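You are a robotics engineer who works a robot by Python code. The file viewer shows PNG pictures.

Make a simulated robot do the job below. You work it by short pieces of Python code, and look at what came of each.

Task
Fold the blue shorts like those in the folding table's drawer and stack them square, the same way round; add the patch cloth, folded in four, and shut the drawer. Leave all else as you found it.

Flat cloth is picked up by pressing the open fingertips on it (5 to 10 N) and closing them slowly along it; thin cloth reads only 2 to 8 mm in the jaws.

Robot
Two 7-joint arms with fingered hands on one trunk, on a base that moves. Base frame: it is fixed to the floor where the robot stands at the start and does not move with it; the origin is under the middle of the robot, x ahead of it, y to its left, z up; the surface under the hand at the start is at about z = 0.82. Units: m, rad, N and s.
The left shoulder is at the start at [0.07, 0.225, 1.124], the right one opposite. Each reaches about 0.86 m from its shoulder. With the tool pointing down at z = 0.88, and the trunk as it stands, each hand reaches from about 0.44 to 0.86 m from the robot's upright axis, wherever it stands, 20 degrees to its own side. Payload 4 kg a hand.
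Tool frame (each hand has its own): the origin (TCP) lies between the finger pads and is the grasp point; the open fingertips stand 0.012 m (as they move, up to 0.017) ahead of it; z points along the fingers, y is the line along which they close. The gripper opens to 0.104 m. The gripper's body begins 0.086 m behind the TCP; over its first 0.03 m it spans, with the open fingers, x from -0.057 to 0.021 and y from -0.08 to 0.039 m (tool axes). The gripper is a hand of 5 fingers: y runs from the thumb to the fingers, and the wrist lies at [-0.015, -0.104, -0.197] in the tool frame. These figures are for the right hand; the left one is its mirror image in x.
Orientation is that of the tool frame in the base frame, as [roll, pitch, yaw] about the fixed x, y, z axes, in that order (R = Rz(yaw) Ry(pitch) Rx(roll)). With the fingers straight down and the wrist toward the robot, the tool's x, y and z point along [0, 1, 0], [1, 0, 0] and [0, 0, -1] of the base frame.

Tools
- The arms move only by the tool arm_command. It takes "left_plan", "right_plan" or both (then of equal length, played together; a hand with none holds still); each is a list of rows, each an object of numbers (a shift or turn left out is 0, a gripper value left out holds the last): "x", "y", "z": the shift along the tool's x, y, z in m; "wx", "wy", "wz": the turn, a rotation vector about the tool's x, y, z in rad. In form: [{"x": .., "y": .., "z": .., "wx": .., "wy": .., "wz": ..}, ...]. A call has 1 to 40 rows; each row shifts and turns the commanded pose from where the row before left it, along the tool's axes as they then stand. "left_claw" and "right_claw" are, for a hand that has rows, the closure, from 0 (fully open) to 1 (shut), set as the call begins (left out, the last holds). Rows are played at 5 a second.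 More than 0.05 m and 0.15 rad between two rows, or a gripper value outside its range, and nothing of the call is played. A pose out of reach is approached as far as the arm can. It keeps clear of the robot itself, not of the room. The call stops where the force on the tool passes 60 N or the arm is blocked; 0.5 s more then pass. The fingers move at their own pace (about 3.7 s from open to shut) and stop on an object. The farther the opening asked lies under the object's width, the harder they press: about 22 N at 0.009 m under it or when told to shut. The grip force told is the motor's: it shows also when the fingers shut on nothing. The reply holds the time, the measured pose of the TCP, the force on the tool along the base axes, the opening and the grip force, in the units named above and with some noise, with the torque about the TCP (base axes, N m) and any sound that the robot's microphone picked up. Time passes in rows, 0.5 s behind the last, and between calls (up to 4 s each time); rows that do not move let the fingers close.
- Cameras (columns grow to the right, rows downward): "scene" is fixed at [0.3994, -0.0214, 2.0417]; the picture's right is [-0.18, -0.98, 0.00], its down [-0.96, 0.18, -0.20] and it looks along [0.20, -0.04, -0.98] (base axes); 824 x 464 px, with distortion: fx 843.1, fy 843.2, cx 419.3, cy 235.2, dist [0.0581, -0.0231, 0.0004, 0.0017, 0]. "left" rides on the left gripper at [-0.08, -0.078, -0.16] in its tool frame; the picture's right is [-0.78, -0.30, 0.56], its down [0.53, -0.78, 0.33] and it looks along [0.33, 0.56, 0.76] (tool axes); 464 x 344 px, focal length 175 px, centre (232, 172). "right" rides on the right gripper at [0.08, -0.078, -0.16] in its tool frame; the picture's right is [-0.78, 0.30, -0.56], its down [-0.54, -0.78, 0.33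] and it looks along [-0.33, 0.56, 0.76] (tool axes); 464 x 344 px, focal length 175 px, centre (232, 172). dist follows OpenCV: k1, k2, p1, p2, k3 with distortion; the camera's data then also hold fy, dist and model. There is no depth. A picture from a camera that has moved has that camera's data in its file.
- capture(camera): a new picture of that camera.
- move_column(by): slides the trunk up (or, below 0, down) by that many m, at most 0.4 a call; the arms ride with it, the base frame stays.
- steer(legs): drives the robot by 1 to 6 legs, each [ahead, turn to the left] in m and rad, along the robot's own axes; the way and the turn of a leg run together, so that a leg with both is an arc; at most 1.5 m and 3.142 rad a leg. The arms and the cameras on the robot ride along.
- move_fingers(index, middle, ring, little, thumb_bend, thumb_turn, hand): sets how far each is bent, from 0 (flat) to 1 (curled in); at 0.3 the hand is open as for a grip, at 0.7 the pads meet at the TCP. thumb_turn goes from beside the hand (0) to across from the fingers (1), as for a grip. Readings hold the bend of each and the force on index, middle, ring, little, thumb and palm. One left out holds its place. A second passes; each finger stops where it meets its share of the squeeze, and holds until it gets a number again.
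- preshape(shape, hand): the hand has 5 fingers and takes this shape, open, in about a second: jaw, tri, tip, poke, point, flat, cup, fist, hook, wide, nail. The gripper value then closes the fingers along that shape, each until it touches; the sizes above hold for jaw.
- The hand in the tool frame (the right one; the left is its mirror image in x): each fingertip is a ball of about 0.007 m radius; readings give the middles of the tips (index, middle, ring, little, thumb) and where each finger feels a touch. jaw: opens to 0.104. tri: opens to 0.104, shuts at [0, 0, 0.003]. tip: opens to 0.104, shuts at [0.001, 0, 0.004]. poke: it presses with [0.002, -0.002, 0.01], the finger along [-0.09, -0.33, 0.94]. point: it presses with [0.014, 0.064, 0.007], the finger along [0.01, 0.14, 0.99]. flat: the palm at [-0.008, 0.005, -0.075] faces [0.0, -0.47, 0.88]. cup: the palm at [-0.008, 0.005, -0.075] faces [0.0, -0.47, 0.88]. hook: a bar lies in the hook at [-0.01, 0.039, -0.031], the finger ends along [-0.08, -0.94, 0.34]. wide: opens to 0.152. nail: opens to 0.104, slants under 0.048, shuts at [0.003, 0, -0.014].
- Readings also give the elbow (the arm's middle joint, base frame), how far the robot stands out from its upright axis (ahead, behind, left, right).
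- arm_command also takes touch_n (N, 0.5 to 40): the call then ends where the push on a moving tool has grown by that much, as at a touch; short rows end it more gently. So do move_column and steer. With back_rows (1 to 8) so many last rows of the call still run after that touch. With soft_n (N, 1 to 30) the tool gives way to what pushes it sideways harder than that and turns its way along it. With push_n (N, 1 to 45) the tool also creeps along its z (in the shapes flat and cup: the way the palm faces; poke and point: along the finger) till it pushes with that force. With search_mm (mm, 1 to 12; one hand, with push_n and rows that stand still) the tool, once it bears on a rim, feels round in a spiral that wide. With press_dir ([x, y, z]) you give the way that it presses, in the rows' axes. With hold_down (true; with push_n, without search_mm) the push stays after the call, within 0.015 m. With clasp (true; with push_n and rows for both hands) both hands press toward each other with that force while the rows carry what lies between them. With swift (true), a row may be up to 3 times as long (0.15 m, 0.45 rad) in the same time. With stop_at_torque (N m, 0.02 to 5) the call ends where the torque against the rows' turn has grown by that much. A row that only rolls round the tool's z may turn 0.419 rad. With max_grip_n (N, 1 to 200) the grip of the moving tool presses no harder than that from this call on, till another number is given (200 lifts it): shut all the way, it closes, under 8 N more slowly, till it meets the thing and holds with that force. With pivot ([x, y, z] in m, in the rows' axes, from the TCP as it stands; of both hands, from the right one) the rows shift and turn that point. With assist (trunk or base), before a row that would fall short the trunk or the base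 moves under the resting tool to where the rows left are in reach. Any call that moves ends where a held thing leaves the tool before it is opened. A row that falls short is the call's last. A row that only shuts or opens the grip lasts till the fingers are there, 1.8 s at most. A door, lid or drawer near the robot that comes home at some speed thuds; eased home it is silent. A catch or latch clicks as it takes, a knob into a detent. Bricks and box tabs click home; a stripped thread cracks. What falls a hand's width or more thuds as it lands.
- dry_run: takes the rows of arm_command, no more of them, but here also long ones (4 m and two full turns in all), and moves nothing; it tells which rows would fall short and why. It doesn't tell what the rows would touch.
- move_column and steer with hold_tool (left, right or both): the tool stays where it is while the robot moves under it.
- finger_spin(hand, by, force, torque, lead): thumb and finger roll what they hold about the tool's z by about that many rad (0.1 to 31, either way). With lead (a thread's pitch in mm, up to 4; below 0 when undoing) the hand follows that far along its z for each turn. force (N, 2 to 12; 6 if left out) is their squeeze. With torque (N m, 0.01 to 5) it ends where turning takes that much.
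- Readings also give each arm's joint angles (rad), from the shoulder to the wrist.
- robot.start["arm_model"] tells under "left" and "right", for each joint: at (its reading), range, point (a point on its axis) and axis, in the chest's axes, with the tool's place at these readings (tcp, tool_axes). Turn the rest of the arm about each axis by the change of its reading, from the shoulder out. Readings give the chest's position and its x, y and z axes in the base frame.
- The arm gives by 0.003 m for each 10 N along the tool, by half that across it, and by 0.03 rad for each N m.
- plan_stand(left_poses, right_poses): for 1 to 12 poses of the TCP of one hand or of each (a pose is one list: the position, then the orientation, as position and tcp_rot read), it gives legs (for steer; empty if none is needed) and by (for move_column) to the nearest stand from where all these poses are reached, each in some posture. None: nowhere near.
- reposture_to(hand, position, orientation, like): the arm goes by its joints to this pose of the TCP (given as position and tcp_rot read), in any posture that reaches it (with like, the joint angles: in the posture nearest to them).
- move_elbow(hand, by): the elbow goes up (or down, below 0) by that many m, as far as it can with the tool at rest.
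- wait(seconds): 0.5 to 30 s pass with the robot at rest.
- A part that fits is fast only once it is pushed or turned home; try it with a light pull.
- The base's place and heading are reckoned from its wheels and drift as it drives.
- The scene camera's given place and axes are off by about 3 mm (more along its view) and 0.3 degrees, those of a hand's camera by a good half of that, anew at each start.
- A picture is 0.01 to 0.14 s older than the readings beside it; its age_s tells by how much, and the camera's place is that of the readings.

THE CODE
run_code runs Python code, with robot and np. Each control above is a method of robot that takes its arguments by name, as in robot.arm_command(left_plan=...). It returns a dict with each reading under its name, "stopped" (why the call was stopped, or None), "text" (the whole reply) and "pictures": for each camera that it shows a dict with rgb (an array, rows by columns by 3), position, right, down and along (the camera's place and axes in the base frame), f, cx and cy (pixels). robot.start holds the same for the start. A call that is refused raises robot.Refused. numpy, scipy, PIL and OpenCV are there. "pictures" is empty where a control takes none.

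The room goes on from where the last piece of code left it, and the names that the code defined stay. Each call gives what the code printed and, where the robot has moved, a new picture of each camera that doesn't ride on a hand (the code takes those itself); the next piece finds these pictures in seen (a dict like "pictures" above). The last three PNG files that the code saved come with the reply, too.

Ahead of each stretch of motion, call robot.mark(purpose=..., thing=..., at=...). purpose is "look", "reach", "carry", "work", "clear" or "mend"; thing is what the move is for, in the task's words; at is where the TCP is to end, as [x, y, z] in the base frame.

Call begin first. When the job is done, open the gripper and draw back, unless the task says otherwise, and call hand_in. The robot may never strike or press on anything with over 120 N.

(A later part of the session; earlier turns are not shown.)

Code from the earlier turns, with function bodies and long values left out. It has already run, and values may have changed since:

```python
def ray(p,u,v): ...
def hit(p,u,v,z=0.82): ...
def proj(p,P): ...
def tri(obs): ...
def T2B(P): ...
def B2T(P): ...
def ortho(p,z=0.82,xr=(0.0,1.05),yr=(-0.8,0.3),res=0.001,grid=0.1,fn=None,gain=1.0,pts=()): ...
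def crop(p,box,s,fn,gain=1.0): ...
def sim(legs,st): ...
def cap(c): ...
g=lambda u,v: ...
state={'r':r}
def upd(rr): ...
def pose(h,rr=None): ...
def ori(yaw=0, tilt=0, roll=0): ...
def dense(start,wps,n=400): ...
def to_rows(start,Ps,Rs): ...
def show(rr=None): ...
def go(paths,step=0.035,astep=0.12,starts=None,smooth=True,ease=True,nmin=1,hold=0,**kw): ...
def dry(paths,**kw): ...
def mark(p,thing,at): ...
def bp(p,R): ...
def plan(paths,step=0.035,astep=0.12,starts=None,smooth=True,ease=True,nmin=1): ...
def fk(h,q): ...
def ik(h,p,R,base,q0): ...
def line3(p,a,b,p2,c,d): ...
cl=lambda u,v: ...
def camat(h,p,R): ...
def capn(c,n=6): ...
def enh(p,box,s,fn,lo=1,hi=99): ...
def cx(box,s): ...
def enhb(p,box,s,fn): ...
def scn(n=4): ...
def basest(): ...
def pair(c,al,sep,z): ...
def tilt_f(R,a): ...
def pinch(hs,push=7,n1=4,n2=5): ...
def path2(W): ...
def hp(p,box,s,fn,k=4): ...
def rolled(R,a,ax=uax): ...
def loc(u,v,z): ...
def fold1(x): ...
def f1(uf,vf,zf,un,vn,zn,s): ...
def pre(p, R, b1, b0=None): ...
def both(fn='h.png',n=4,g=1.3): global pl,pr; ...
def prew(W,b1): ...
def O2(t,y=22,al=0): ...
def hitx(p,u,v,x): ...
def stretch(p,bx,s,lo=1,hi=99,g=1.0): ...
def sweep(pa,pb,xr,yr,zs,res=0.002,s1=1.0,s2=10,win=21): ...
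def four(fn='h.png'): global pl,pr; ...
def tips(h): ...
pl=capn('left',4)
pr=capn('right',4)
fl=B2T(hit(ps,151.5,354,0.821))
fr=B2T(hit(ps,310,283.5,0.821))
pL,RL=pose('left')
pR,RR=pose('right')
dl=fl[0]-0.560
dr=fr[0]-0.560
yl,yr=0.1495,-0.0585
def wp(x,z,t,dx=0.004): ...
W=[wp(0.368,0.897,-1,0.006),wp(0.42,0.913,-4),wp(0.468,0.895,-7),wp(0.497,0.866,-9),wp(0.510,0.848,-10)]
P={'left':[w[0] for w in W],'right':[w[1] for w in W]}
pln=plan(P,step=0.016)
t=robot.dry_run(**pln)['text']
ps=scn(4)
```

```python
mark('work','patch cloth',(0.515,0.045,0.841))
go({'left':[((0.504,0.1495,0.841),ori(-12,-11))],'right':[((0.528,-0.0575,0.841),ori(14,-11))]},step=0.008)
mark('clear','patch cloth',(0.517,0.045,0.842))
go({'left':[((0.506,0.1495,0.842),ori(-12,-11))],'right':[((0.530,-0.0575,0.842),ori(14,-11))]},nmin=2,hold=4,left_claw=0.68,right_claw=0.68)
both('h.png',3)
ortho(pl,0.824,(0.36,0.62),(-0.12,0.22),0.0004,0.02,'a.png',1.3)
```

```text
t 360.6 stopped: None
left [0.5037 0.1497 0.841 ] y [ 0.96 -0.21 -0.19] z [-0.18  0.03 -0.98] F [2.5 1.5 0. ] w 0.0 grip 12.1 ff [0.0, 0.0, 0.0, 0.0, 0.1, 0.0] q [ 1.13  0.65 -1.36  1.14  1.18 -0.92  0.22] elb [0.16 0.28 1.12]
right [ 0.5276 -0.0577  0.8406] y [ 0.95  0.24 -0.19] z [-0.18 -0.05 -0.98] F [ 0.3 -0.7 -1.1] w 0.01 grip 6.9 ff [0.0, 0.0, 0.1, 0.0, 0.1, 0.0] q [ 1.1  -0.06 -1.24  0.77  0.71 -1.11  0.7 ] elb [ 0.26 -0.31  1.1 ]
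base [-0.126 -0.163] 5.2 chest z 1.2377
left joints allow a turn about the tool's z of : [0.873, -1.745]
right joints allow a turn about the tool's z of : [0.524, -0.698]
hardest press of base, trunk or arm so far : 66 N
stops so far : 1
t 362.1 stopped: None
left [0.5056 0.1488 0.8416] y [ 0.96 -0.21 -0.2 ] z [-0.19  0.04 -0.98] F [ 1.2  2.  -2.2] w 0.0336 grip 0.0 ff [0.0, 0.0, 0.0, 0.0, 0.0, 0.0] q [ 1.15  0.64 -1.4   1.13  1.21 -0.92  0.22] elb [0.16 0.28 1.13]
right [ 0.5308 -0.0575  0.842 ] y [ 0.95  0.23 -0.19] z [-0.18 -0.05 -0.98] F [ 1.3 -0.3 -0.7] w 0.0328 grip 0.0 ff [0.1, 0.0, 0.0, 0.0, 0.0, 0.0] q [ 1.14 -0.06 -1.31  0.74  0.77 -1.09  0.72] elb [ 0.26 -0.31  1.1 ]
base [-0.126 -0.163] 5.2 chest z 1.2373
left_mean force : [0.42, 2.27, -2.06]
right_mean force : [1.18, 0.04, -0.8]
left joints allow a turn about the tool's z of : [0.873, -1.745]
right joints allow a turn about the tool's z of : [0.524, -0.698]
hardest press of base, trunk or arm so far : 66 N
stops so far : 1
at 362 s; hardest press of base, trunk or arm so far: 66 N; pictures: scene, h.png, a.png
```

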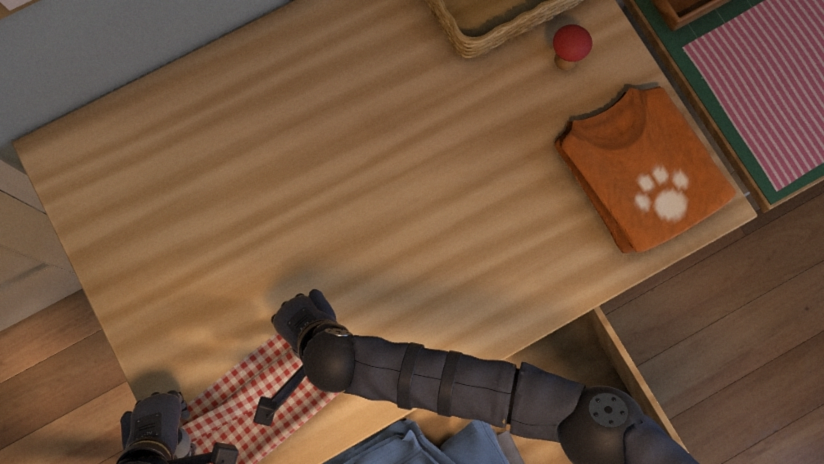

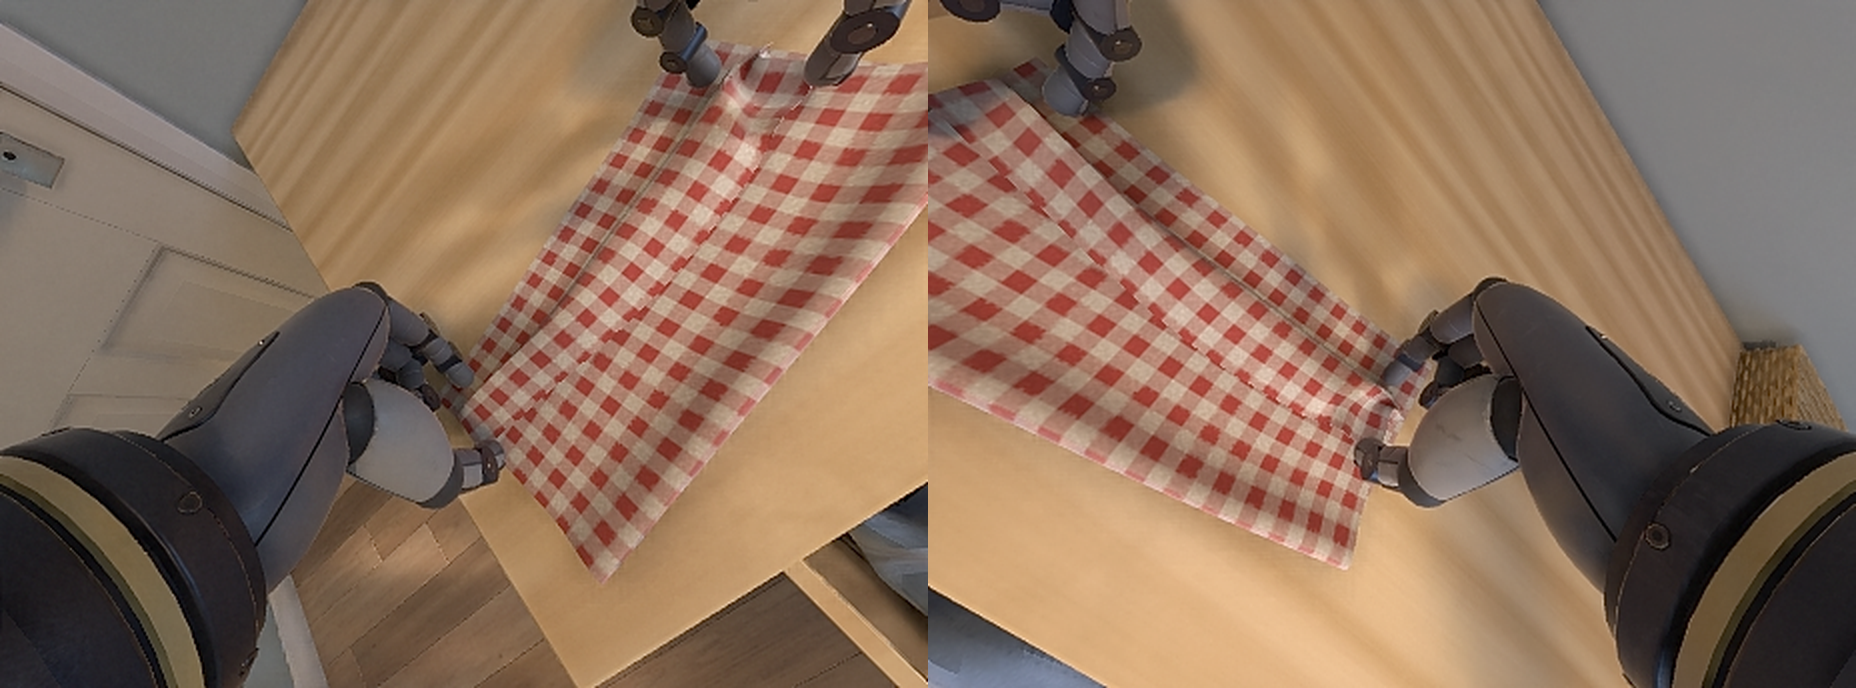

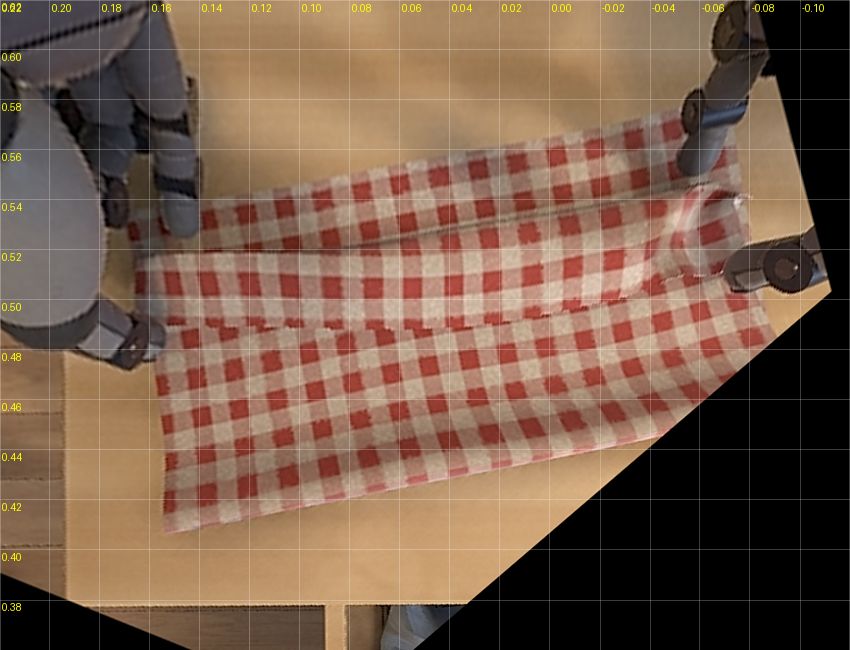

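```python
mark('mend','patch cloth',(0.495,0.052,0.838))
P={'left':[((0.498,0.148,0.852),ori(-7,-6)),((0.489,0.146,0.850),ori(-3,-1))],'right':[((0.519,-0.051,0.853),ori(17,-6)),((0.503,-0.041,0.850),ori(19,-1))]}
pln=plan(P,step=0.008); t=robot.dry_run(**pln)['text']; print(len(pln['right_plan']),t.split('left fingertips')[0])
if t.startswith('every'): go(P,step=0.008,left_claw=0.87,right_claw=0.87)
print(tips('left')[[0,4]],tips('right')[[0,4]])
both('h.png',3)
ortho(pl,0.826,(0.38,0.60),(-0.12,0.22),0.00035,0.02,'a.png',1.3); ortho(pr,0.826,(0.38,0.60),(-0.12,0.22),0.00035,0.02,'b.png',1.3)
```

```text
6 every row is in reach

t 363.8 stopped: None
left [0.489  0.1461 0.8501] y [ 1.   -0.05 -0.01] z [-0.01  0.   -1.  ] F [ 1.6  1.8 -0.9] w 0.012 grip 0.1 ff [0.1, 0.0, 0.0, 0.0, 0.1, 0.0] q [ 1.07  0.79 -1.39  1.43  0.84 -0.83  0.71] elb [0.12 0.31 1.12]
right [ 0.5023 -0.0412  0.8499] y [ 0.94  0.33 -0.02] z [-0.02 -0.01 -1.  ] F [ 1.3 -0.2 -0.5] w 0.0136 grip 0.0 ff [0.0, 0.0, 0.1, 0.1, 0.0, 0.1] q [ 1.12  0.08 -1.44  1.11  0.62 -1.04  0.96] elb [ 0.26 -0.36  1.1 ]
base [-0.126 -0.163] 5.2 chest z 1.2377
left joints allow a turn about the tool's z of : [1.571, -2.094]
right joints allow a turn about the tool's z of : [0.873, -1.222]
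hardest press of base, trunk or arm so far : 66 N
stops so far : 1
[[0.5012 0.1457 0.846 ]
 [0.4744 0.1468 0.8478]] [[ 0.5128 -0.0363  0.8472]
 [ 0.4912 -0.0455  0.8471]]
at 364 s; hardest press of base, trunk or arm so far: 66 N; pictures: scene, h.png, a.png, b.png
```

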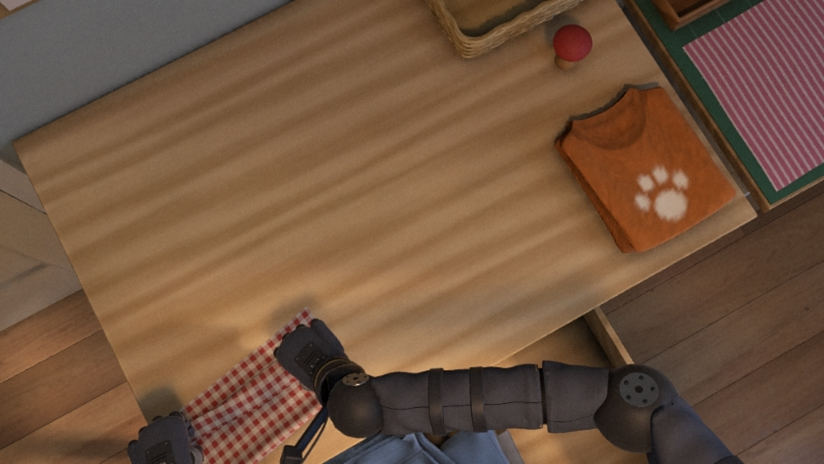

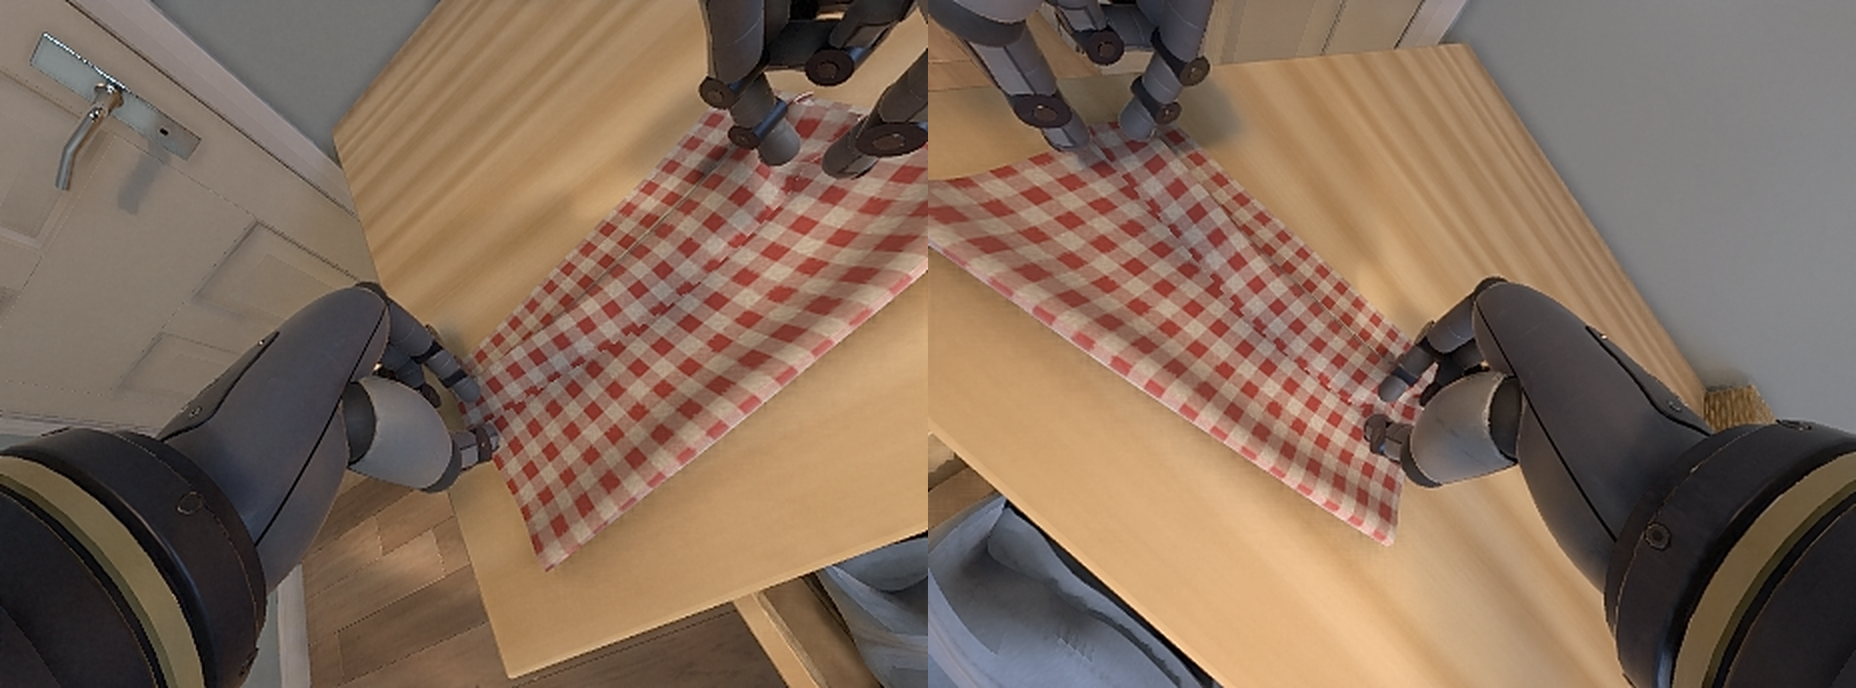

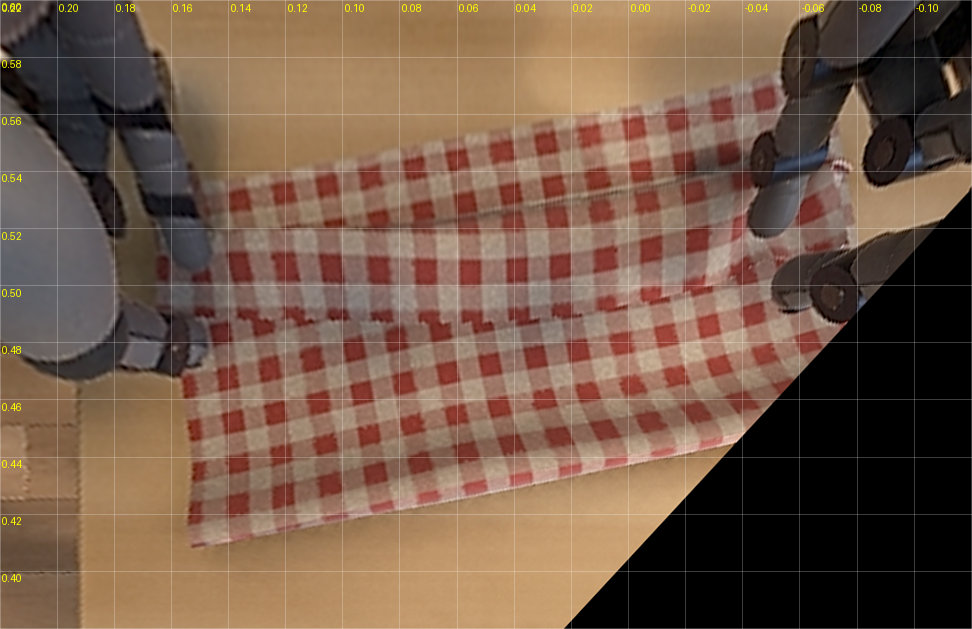

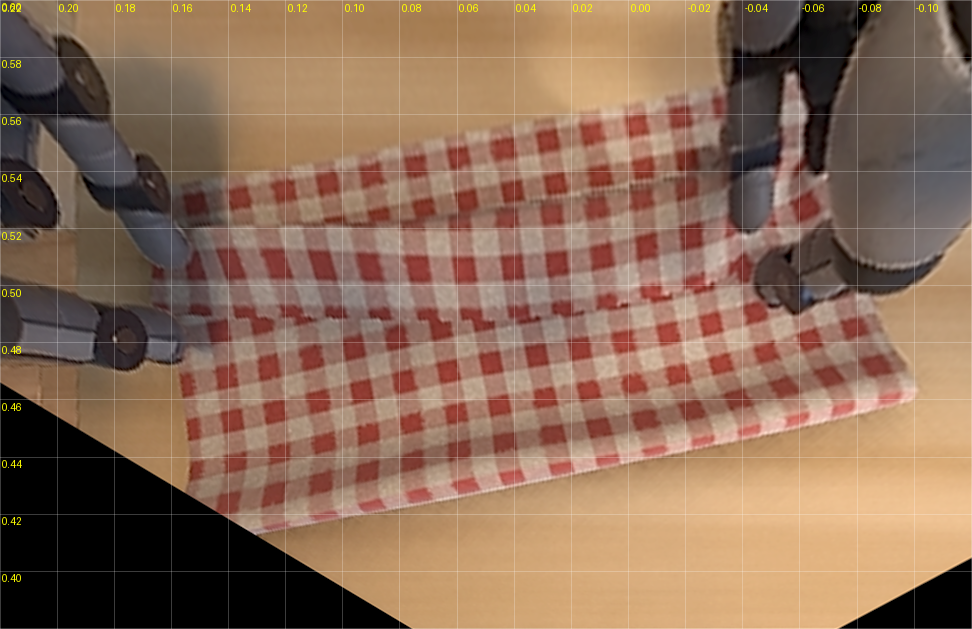

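```python
mark('work','patch cloth',(0.525,0.055,0.834))
go({'left':[((0.488,0.143,0.8365),ori(0,0))],'right':[((0.5015,-0.041,0.8365),ori(19,0))]},step=0.008)
z=[dict(x=0)]
upd(robot.arm_command(left_plan=z*3,right_plan=z*3,push_n=5)); print([(pose(h)[0].round(4),state['r'][h+'_ft_force']) for h in ('left','right')])
rows=[dict(y=0.0028)]*10+[dict(y=0.002)]
upd(robot.arm_command(left_plan=rows,right_plan=rows,push_n=5,left_claw=0.30,right_claw=0.30)); show()
print(tips('left')[[0,4]],tips('right')[[0,4]])
both('h.png',3)
ortho(pl,0.824,(0.38,0.62),(-0.12,0.22),0.00035,0.02,'a.png',1.3); ortho(pr,0.824,(0.38,0.62),(-0.12,0.22),0.00035,0.02,'b.png',1.3)
```

```text
t 364.7 stopped: None
left [0.4884 0.1435 0.8364] y [ 1. -0. -0.] z [-0.  0. -1.] F [ 0.2 -0.4 -0.8] w 0.012 grip 0.1 ff [0.0, 0.0, 0.1, 0.1, 0.1, 0.1] q [ 1.04  0.77 -1.38  1.43  0.76 -0.83  0.8 ] elb [0.12 0.31 1.11]
right [ 0.5014 -0.0405  0.8365] y [ 0.95  0.33 -0.  ] z [-0.    0.01 -1.  ] F [ 0.1 -0.6  1.1] w 0.0136 grip 0.2 ff [0.1, 0.0, 0.0, 0.0, 0.1, 0.1] q [ 1.09  0.08 -1.45  1.1   0.58 -1.    0.98] elb [ 0.26 -0.36  1.09]
base [-0.126 -0.163] 5.2 chest z 1.2377
left joints allow a turn about the tool's z of : [1.571, -2.094]
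right joints allow a turn about the tool's z of : [0.873, -1.222]
hardest press of base, trunk or arm so far : 66 N
stops so far : 1
[(array([0.4892, 0.1434, 0.8338]), [1.4, 0.6, 4.8]), (array([ 0.5015, -0.0405,  0.8337]), [0.9, -0.4, 2.0])]
t 368.3 stopped: None
left [0.5173 0.1423 0.8325] y [ 1.   -0.   -0.01] z [-0.01  0.   -1.  ] F [-2.6  1.1  3.7] w 0.0464 grip 1.0 ff [0.6, 0.0, 0.0, 0.1, 0.1, 0.1] q [ 1.06  0.68 -1.38  1.26  0.82 -0.8   0.7 ] elb [0.14 0.28 1.11]
right [ 0.5293 -0.0308  0.8327] y [ 0.95  0.33 -0.  ] z [-0.    0.01 -1.  ] F [-2.3 -2.3  5.5] w 0.0536 grip 0.7 ff [0.9, 0.0, 0.0, 0.0, 0.1, 0.1] q [ 1.11 -0.02 -1.42  0.88  0.64 -0.91  0.87] elb [ 0.26 -0.32  1.09]
base [-0.126 -0.163] 5.2 chest z 1.2376
left_touch : [[-0.0029, 0.0309, 0.0126], None, None, None, None]
right_touch : [[0.0045, 0.0327, 0.0127], None, None, None, None]
left joints allow a turn about the tool's z of : [1.222, -1.745]
right joints allow a turn about the tool's z of : [0.698, -0.873]
hardest press of base, trunk or arm so far : 66 N
stops so far : 1
[[0.5446 0.1415 0.8284]
 [0.4827 0.1435 0.8295]] [[ 0.5574 -0.02    0.8277]
 [ 0.4924 -0.0439  0.83  ]]
at 368 s; hardest press of base, trunk or arm so far: 66 N; pictures: scene, h.png, a.png, b.png
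```

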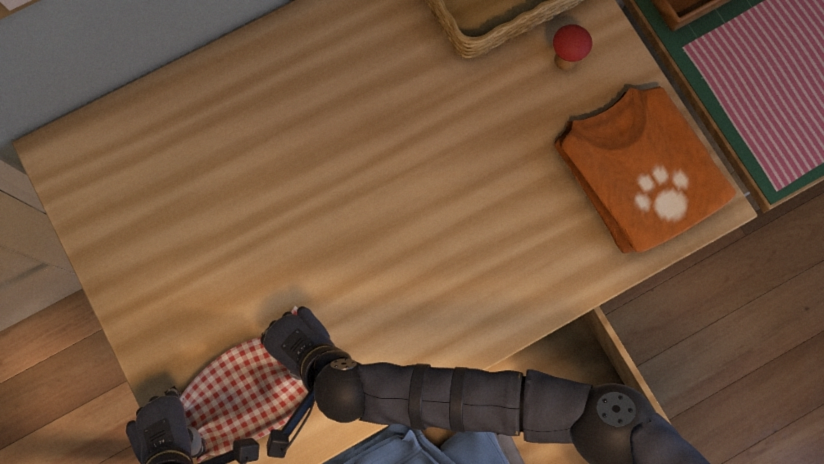

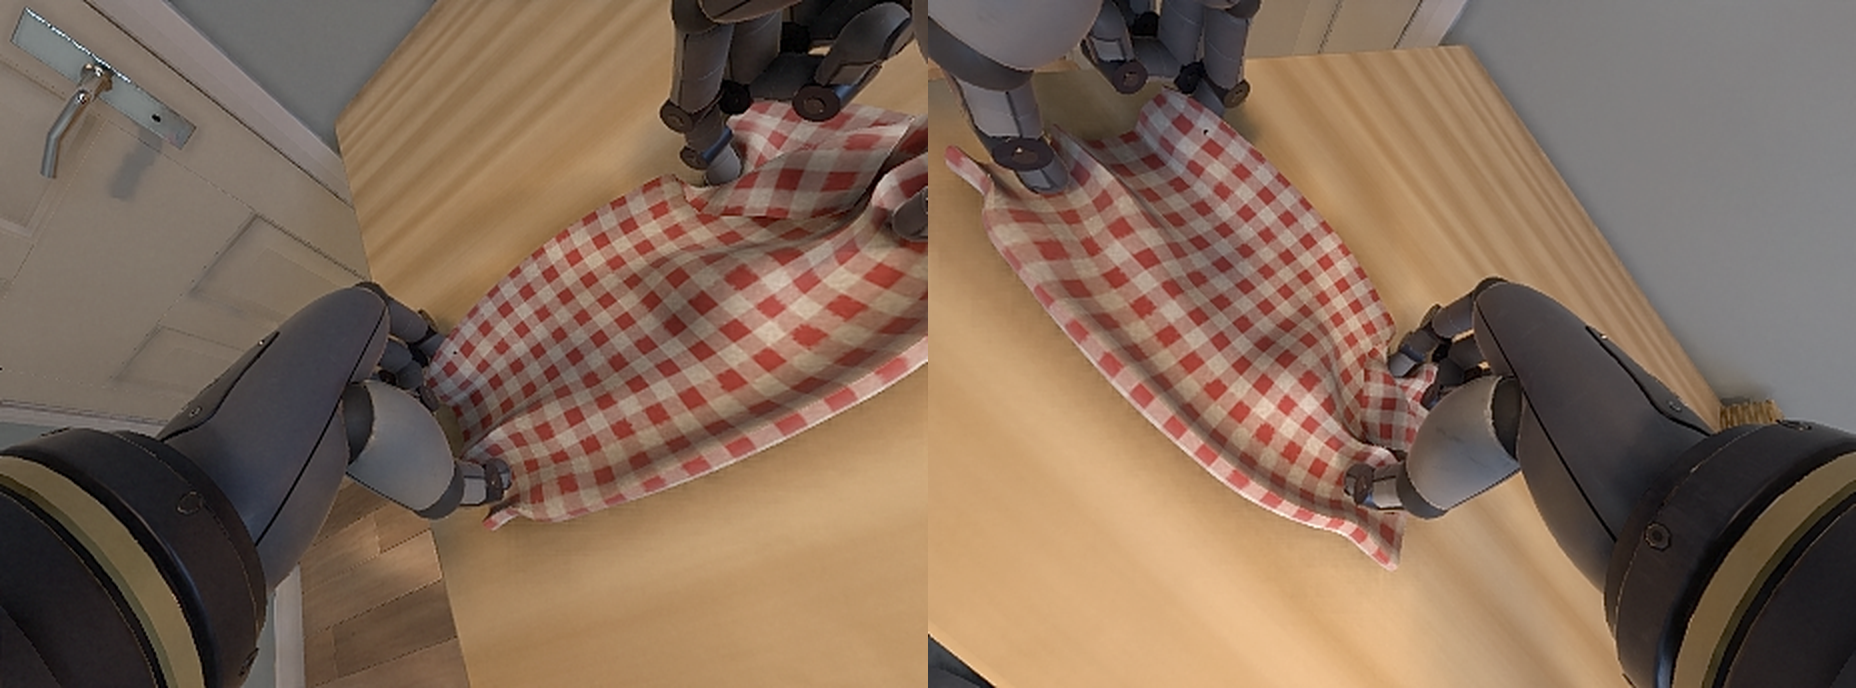

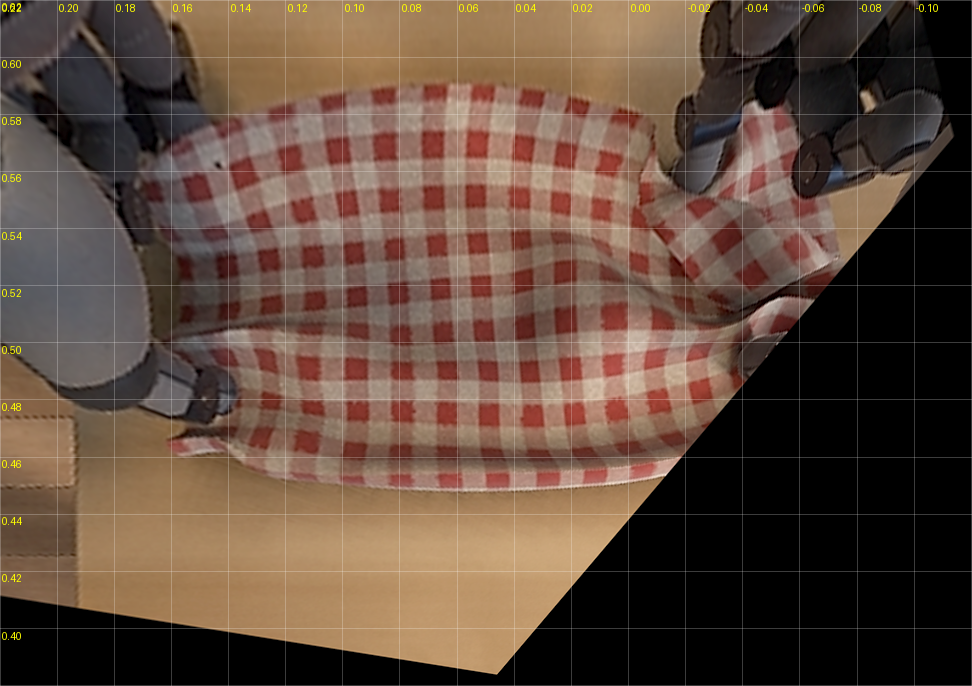

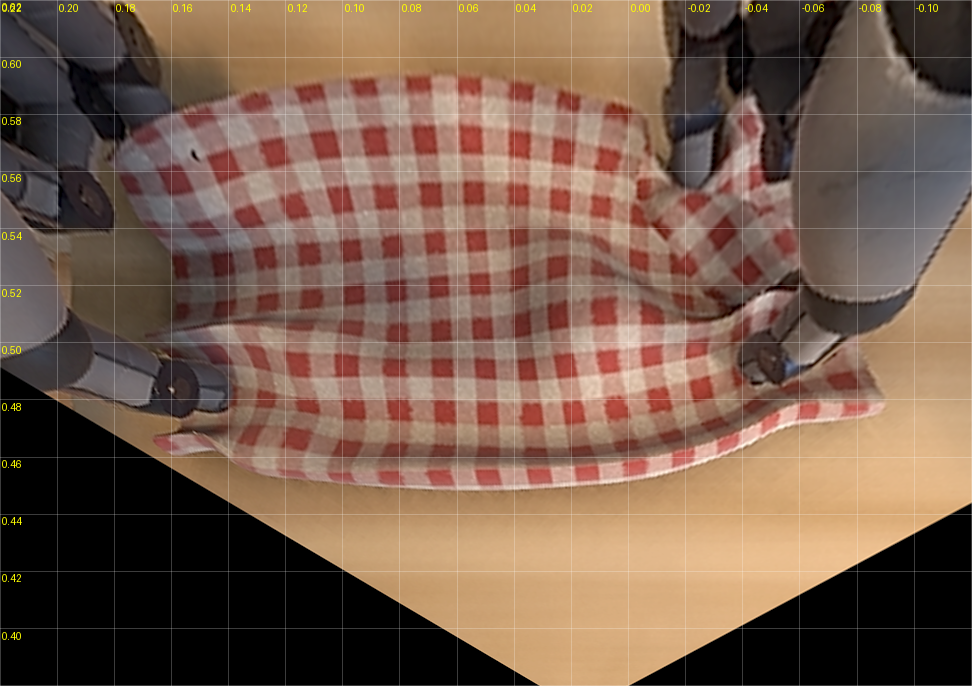

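```python
mark('clear','patch cloth',(0.50,0.05,0.90))
go({'left':[((0.525,0.143,0.85),ori(0,3)),((0.52,0.148,0.885),ori(-6,4)),((0.50,0.155,0.91),ori(-14,3))],'right':[((0.533,-0.03,0.85),ori(19,3)),((0.53,-0.04,0.885),ori(19,4)),((0.51,-0.06,0.91),ori(19,3))]},step=0.016,left_claw=0.45,right_claw=0.45)
both('h.png',4)
ortho(pl,0.824,(0.38,0.64),(-0.14,0.22),0.00035,0.02,'a.png',1.3); ortho(pr,0.824,(0.38,0.64),(-0.14,0.22),0.00035,0.02,'b.png',1.3)
```

```text
t 370.2 stopped: None
left [0.5002 0.1558 0.9057] y [ 0.97 -0.24  0.06] z [ 0.06 -0.02 -1.  ] F [ 0.7  1.1 -3.2] w 0.0556 grip 0.0 ff [0.1, 0.0, 0.1, 0.0, 0.0, 0.0] q [ 1.14  0.86 -1.35  1.46  1.07 -0.75  0.37] elb [0.11 0.33 1.15]
right [ 0.5107 -0.0606  0.9061] y [0.94 0.32 0.06] z [ 0.06  0.01 -1.  ] F [-0.9  1.  -0.1] w 0.0596 grip 0.1 ff [0.0, 0.1, 0.0, 0.0, 0.1, 0.1] q [ 1.16  0.18 -1.4   1.3   0.59 -1.11  0.99] elb [ 0.27 -0.39  1.11]
base [-0.126 -0.163] 5.2 chest z 1.2388
left joints allow a turn about the tool's z of : [1.396, -2.443]
right joints allow a turn about the tool's z of : [1.222, -1.571]
hardest press of base, trunk or arm so far : 66 N
stops so far : 1
at 370 s; hardest press of base, trunk or arm so far: 66 N; pictures: scene, h.png, a.png, b.png
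```

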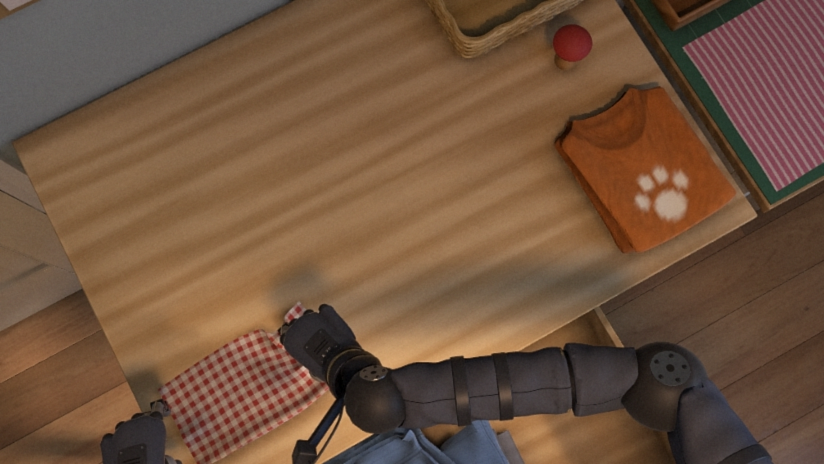

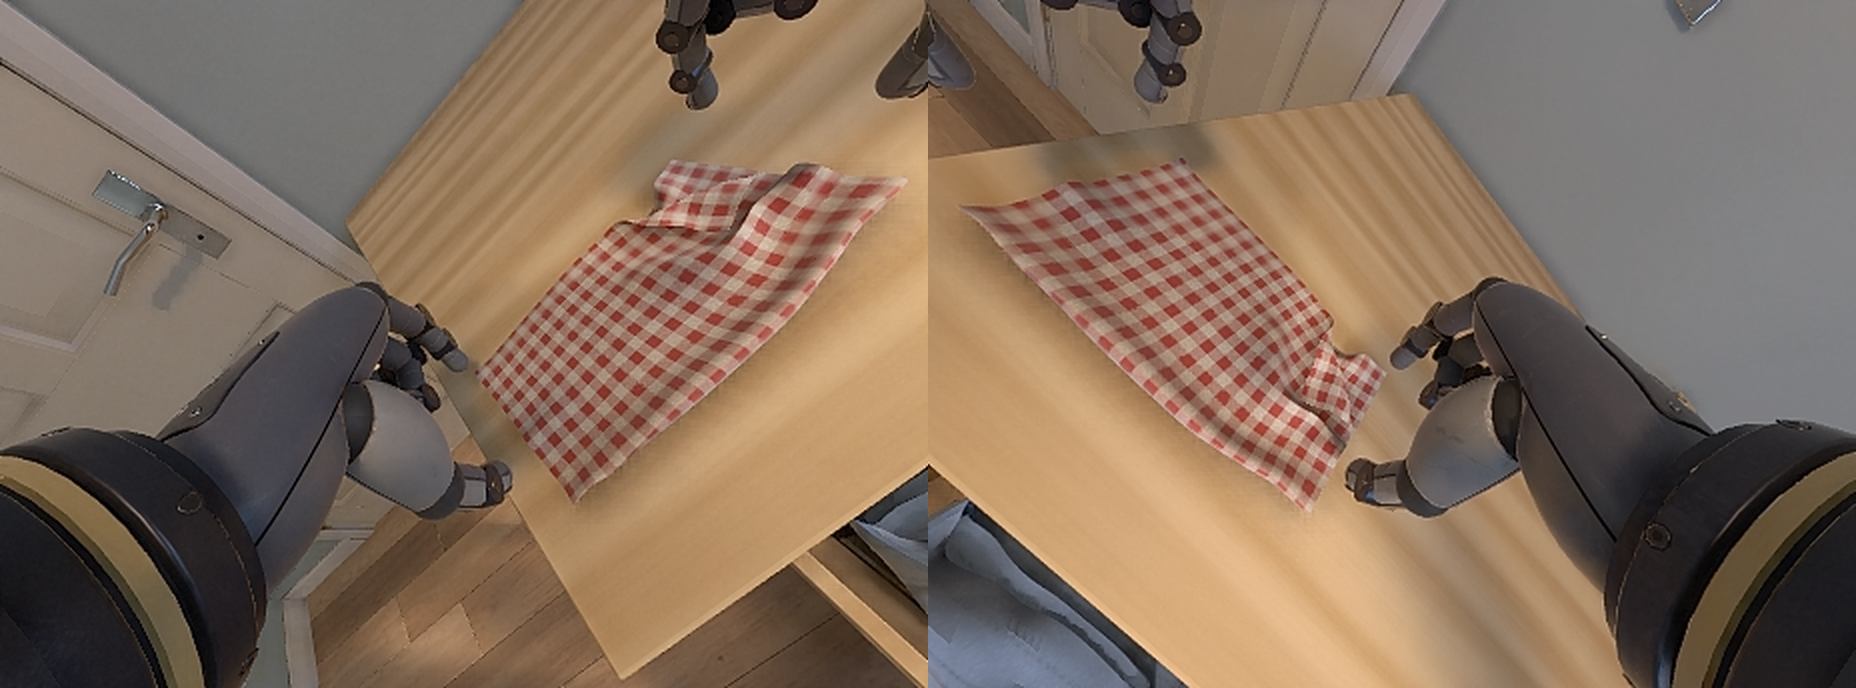

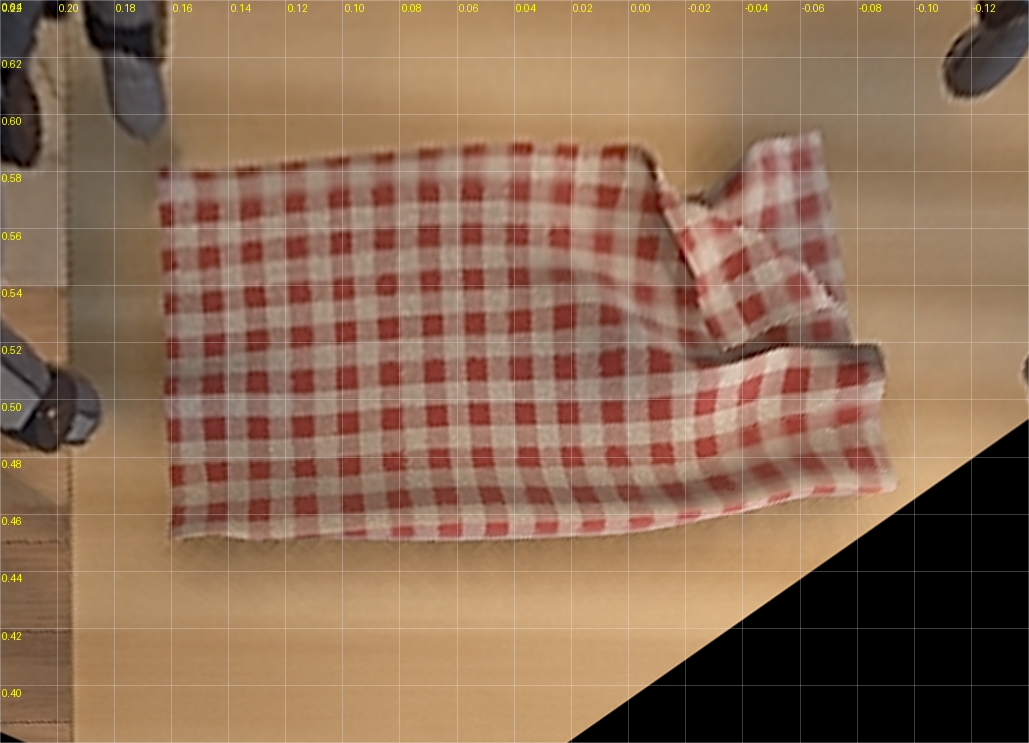

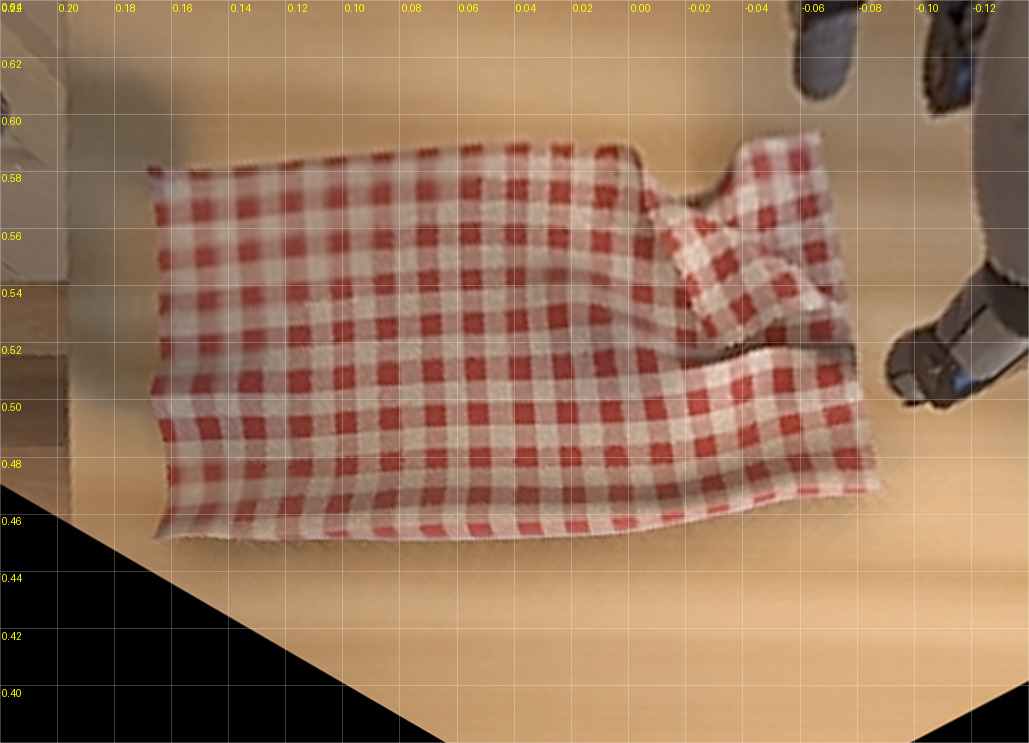

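```python
pl=capn('left',16); pr=capn('right',16)
stretch(pl,(295,65,425,135),11,g=1.1).save('a.png'); stretch(pr,(165,145,245,240),12,g=1.1).save('b.png')
```

```text
at 370 s; hardest press of base, trunk or arm so far: 66 N; pictures: a.png, b.png
```

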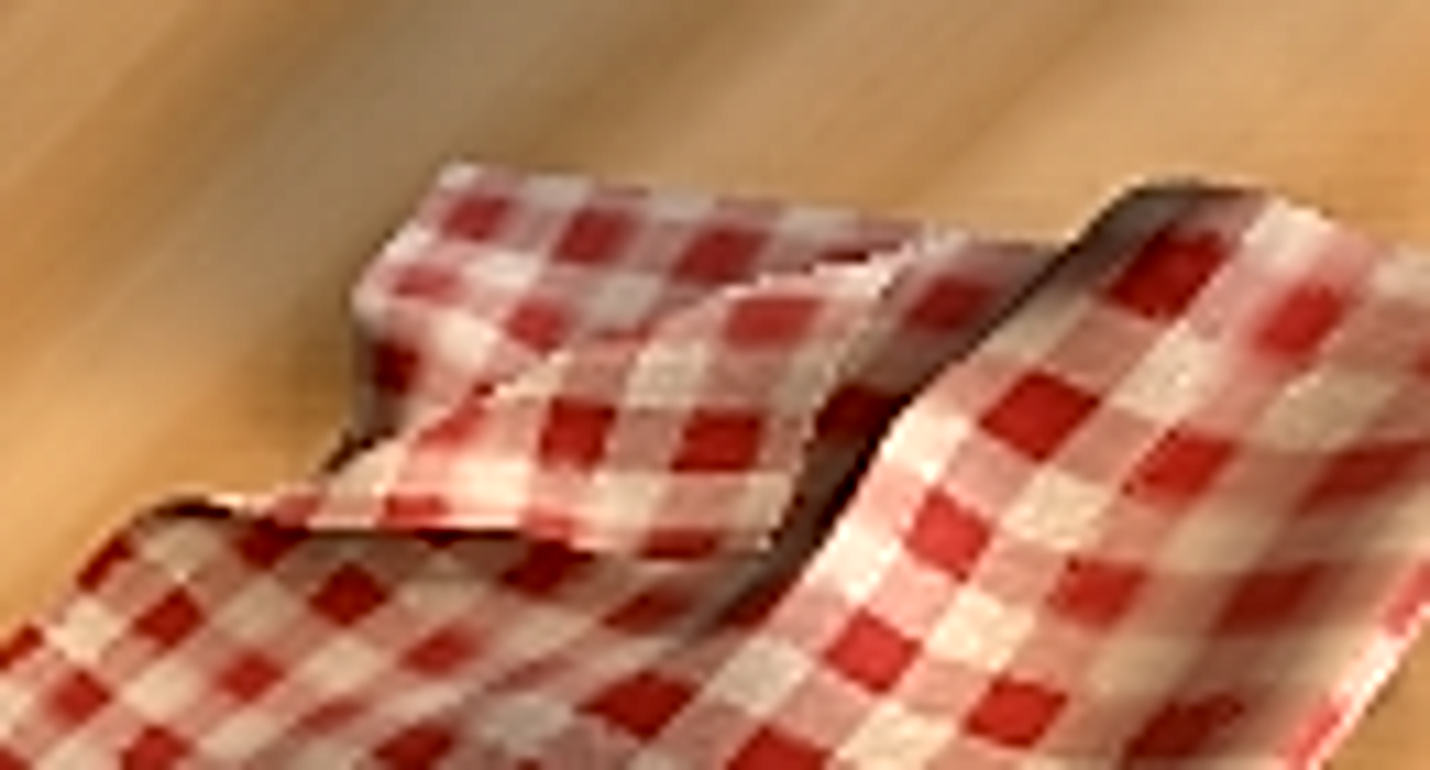

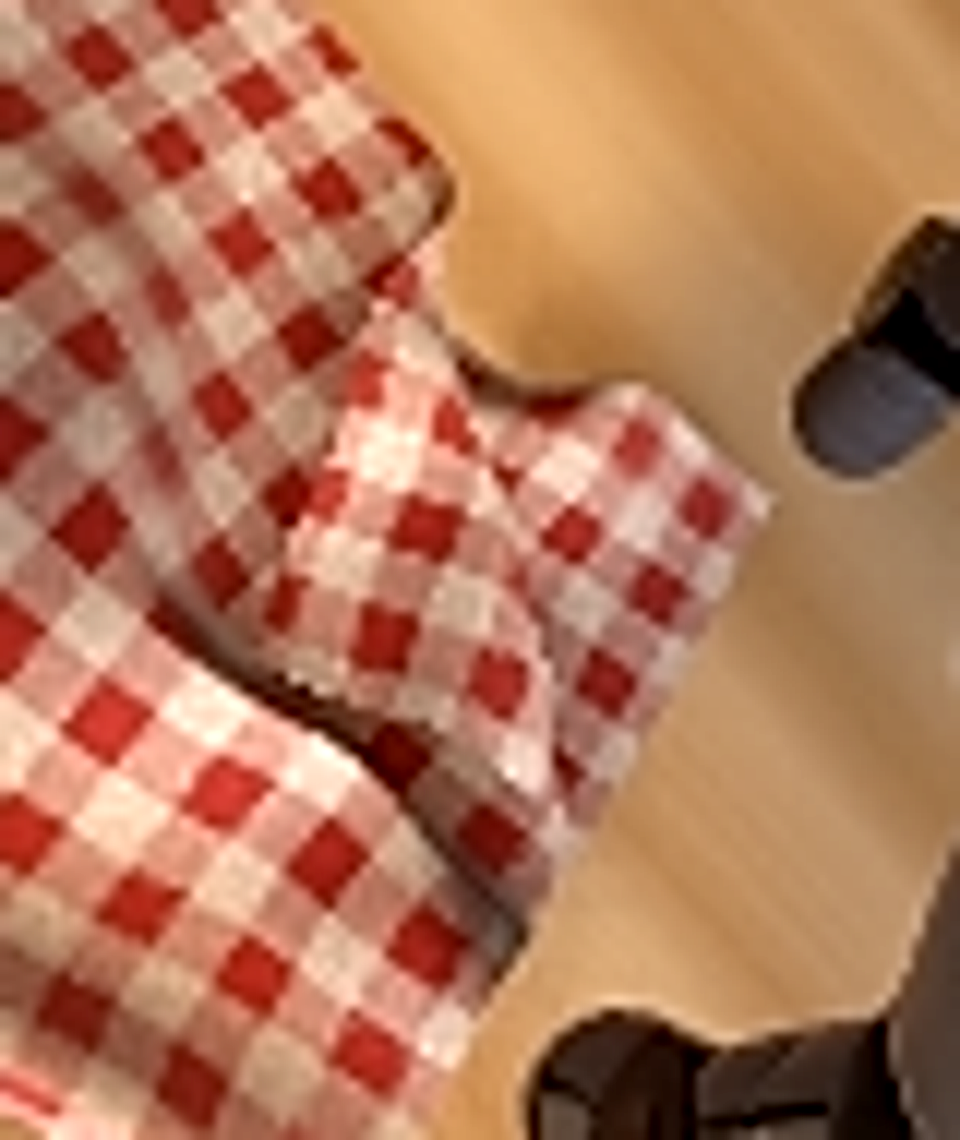

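```python
for (xc,yc_) in ((0.46,-0.13),(0.46,-0.08)):
  for yl_,yr_ in ((-88,92),(-80,85)):
    L=(xc-0.05,yc_,0.836); R_=(xc+0.048,yc_,0.836)
    P={'left':[((0.45,0.05,0.89),ori(-55,0)),((L[0],L[1]+0.01,0.87),ori(yl_,0)),(L,ori(yl_,0)),((L[0],L[1],1.0),ori(yl_,0))],
       'right':[((0.50,-0.16,0.89),ori(55,0)),((R_[0],R_[1]-0.01,0.87),ori(yr_,0)),(R_,ori(yr_,0)),((R_[0],R_[1],1.0),ori(yr_,0))]}
    pln=plan(P,step=0.045,astep=0.14); t=robot.dry_run(**pln)['text']; print(xc,yc_,yl_,yr_,len(pln['right_plan']),t.split('left fingertips')[0])
```

```text
0.46 -0.13 -88 92 16 every row is in reach

0.46 -0.13 -80 85 15 every row is in reach

0.46 -0.08 -88 92 16 every row is in reach

0.46 -0.08 -80 85 15 every row is in reach
at 370 s; hardest press of base, trunk or arm so far: 66 N; pictures: scene
```

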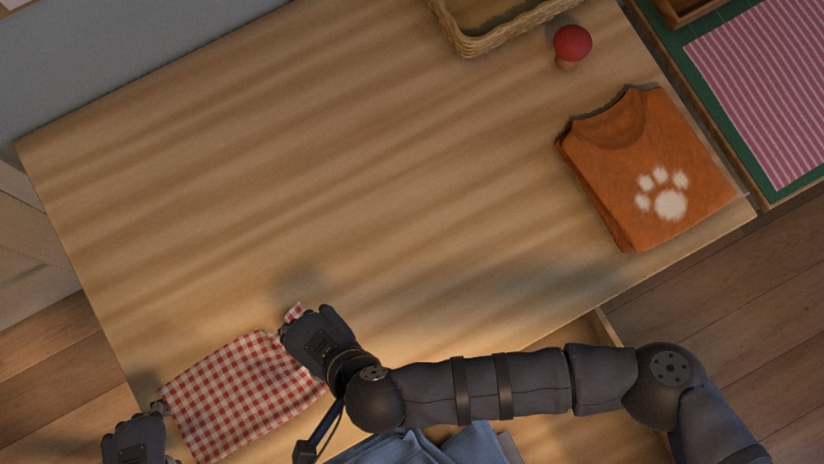

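```python
mark('reach','patch cloth',(0.469,0.037,0.838))
P={'left':[((0.485,0.11,0.895),ori(-50,1)),((0.471,0.045,0.872),ori(-84,0)),((0.469,0.037,0.8385),ori(-89,0))],
   'right':[((0.505,-0.12,0.905),ori(50,1)),((0.503,-0.185,0.895),ori(82,0)),((0.503,-0.195,0.89),ori(88,0))]}
pln=plan(P,step=0.03,astep=0.13); t=robot.dry_run(**pln)['text']; print(len(pln['right_plan']),t.split('left fingertips')[0])
if t.startswith('every'): go(P,step=0.03,astep=0.13,left_claw=0.635,right_claw=0.635)
print(tips('left')[[0,4]])
both('h.png',3)
ortho(pl,0.825,(0.38,0.64),(-0.14,0.22),0.00035,0.02,'a.png',1.3)
```

```text
12 every row is in reach

t 373.1 stopped: None
left [0.4692 0.0365 0.8381] y [ 0.02 -1.    0.  ] z [-0. -0. -1.] F [ 0.8  0.6 -0.6] w 0.0372 grip 0.1 ff [0.0, 0.1, 0.0, 0.0, 0.0, 0.0] q [ 1.1   0.44 -1.27  0.87  1.85 -1.21 -1.42] elb [0.19 0.22 1.1 ]
right [ 0.5027 -0.1946  0.8901] y [ 0.04  1.   -0.  ] z [-0. -0. -1.] F [ 0.6 -0.6 -1.8] w 0.0356 grip 0.0 ff [0.1, 0.1, 0.0, 0.0, 0.0, 0.0] q [ 1.17  0.44 -1.28  1.04  1.75 -1.1  -1.03] elb [ 0.26 -0.47  1.12]
base [-0.126 -0.163] 5.2 chest z 1.2376
left joints allow a turn about the tool's z of : [0.349, -3.665]
right joints allow a turn about the tool's z of : [3.316, -0.524]
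hardest press of base, trunk or arm so far : 66 N
stops so far : 1
[[0.4697 0.0106 0.8336]
 [0.4682 0.0636 0.8353]]
at 373 s; hardest press of base, trunk or arm so far: 66 N; pictures: scene, h.png, a.png
```

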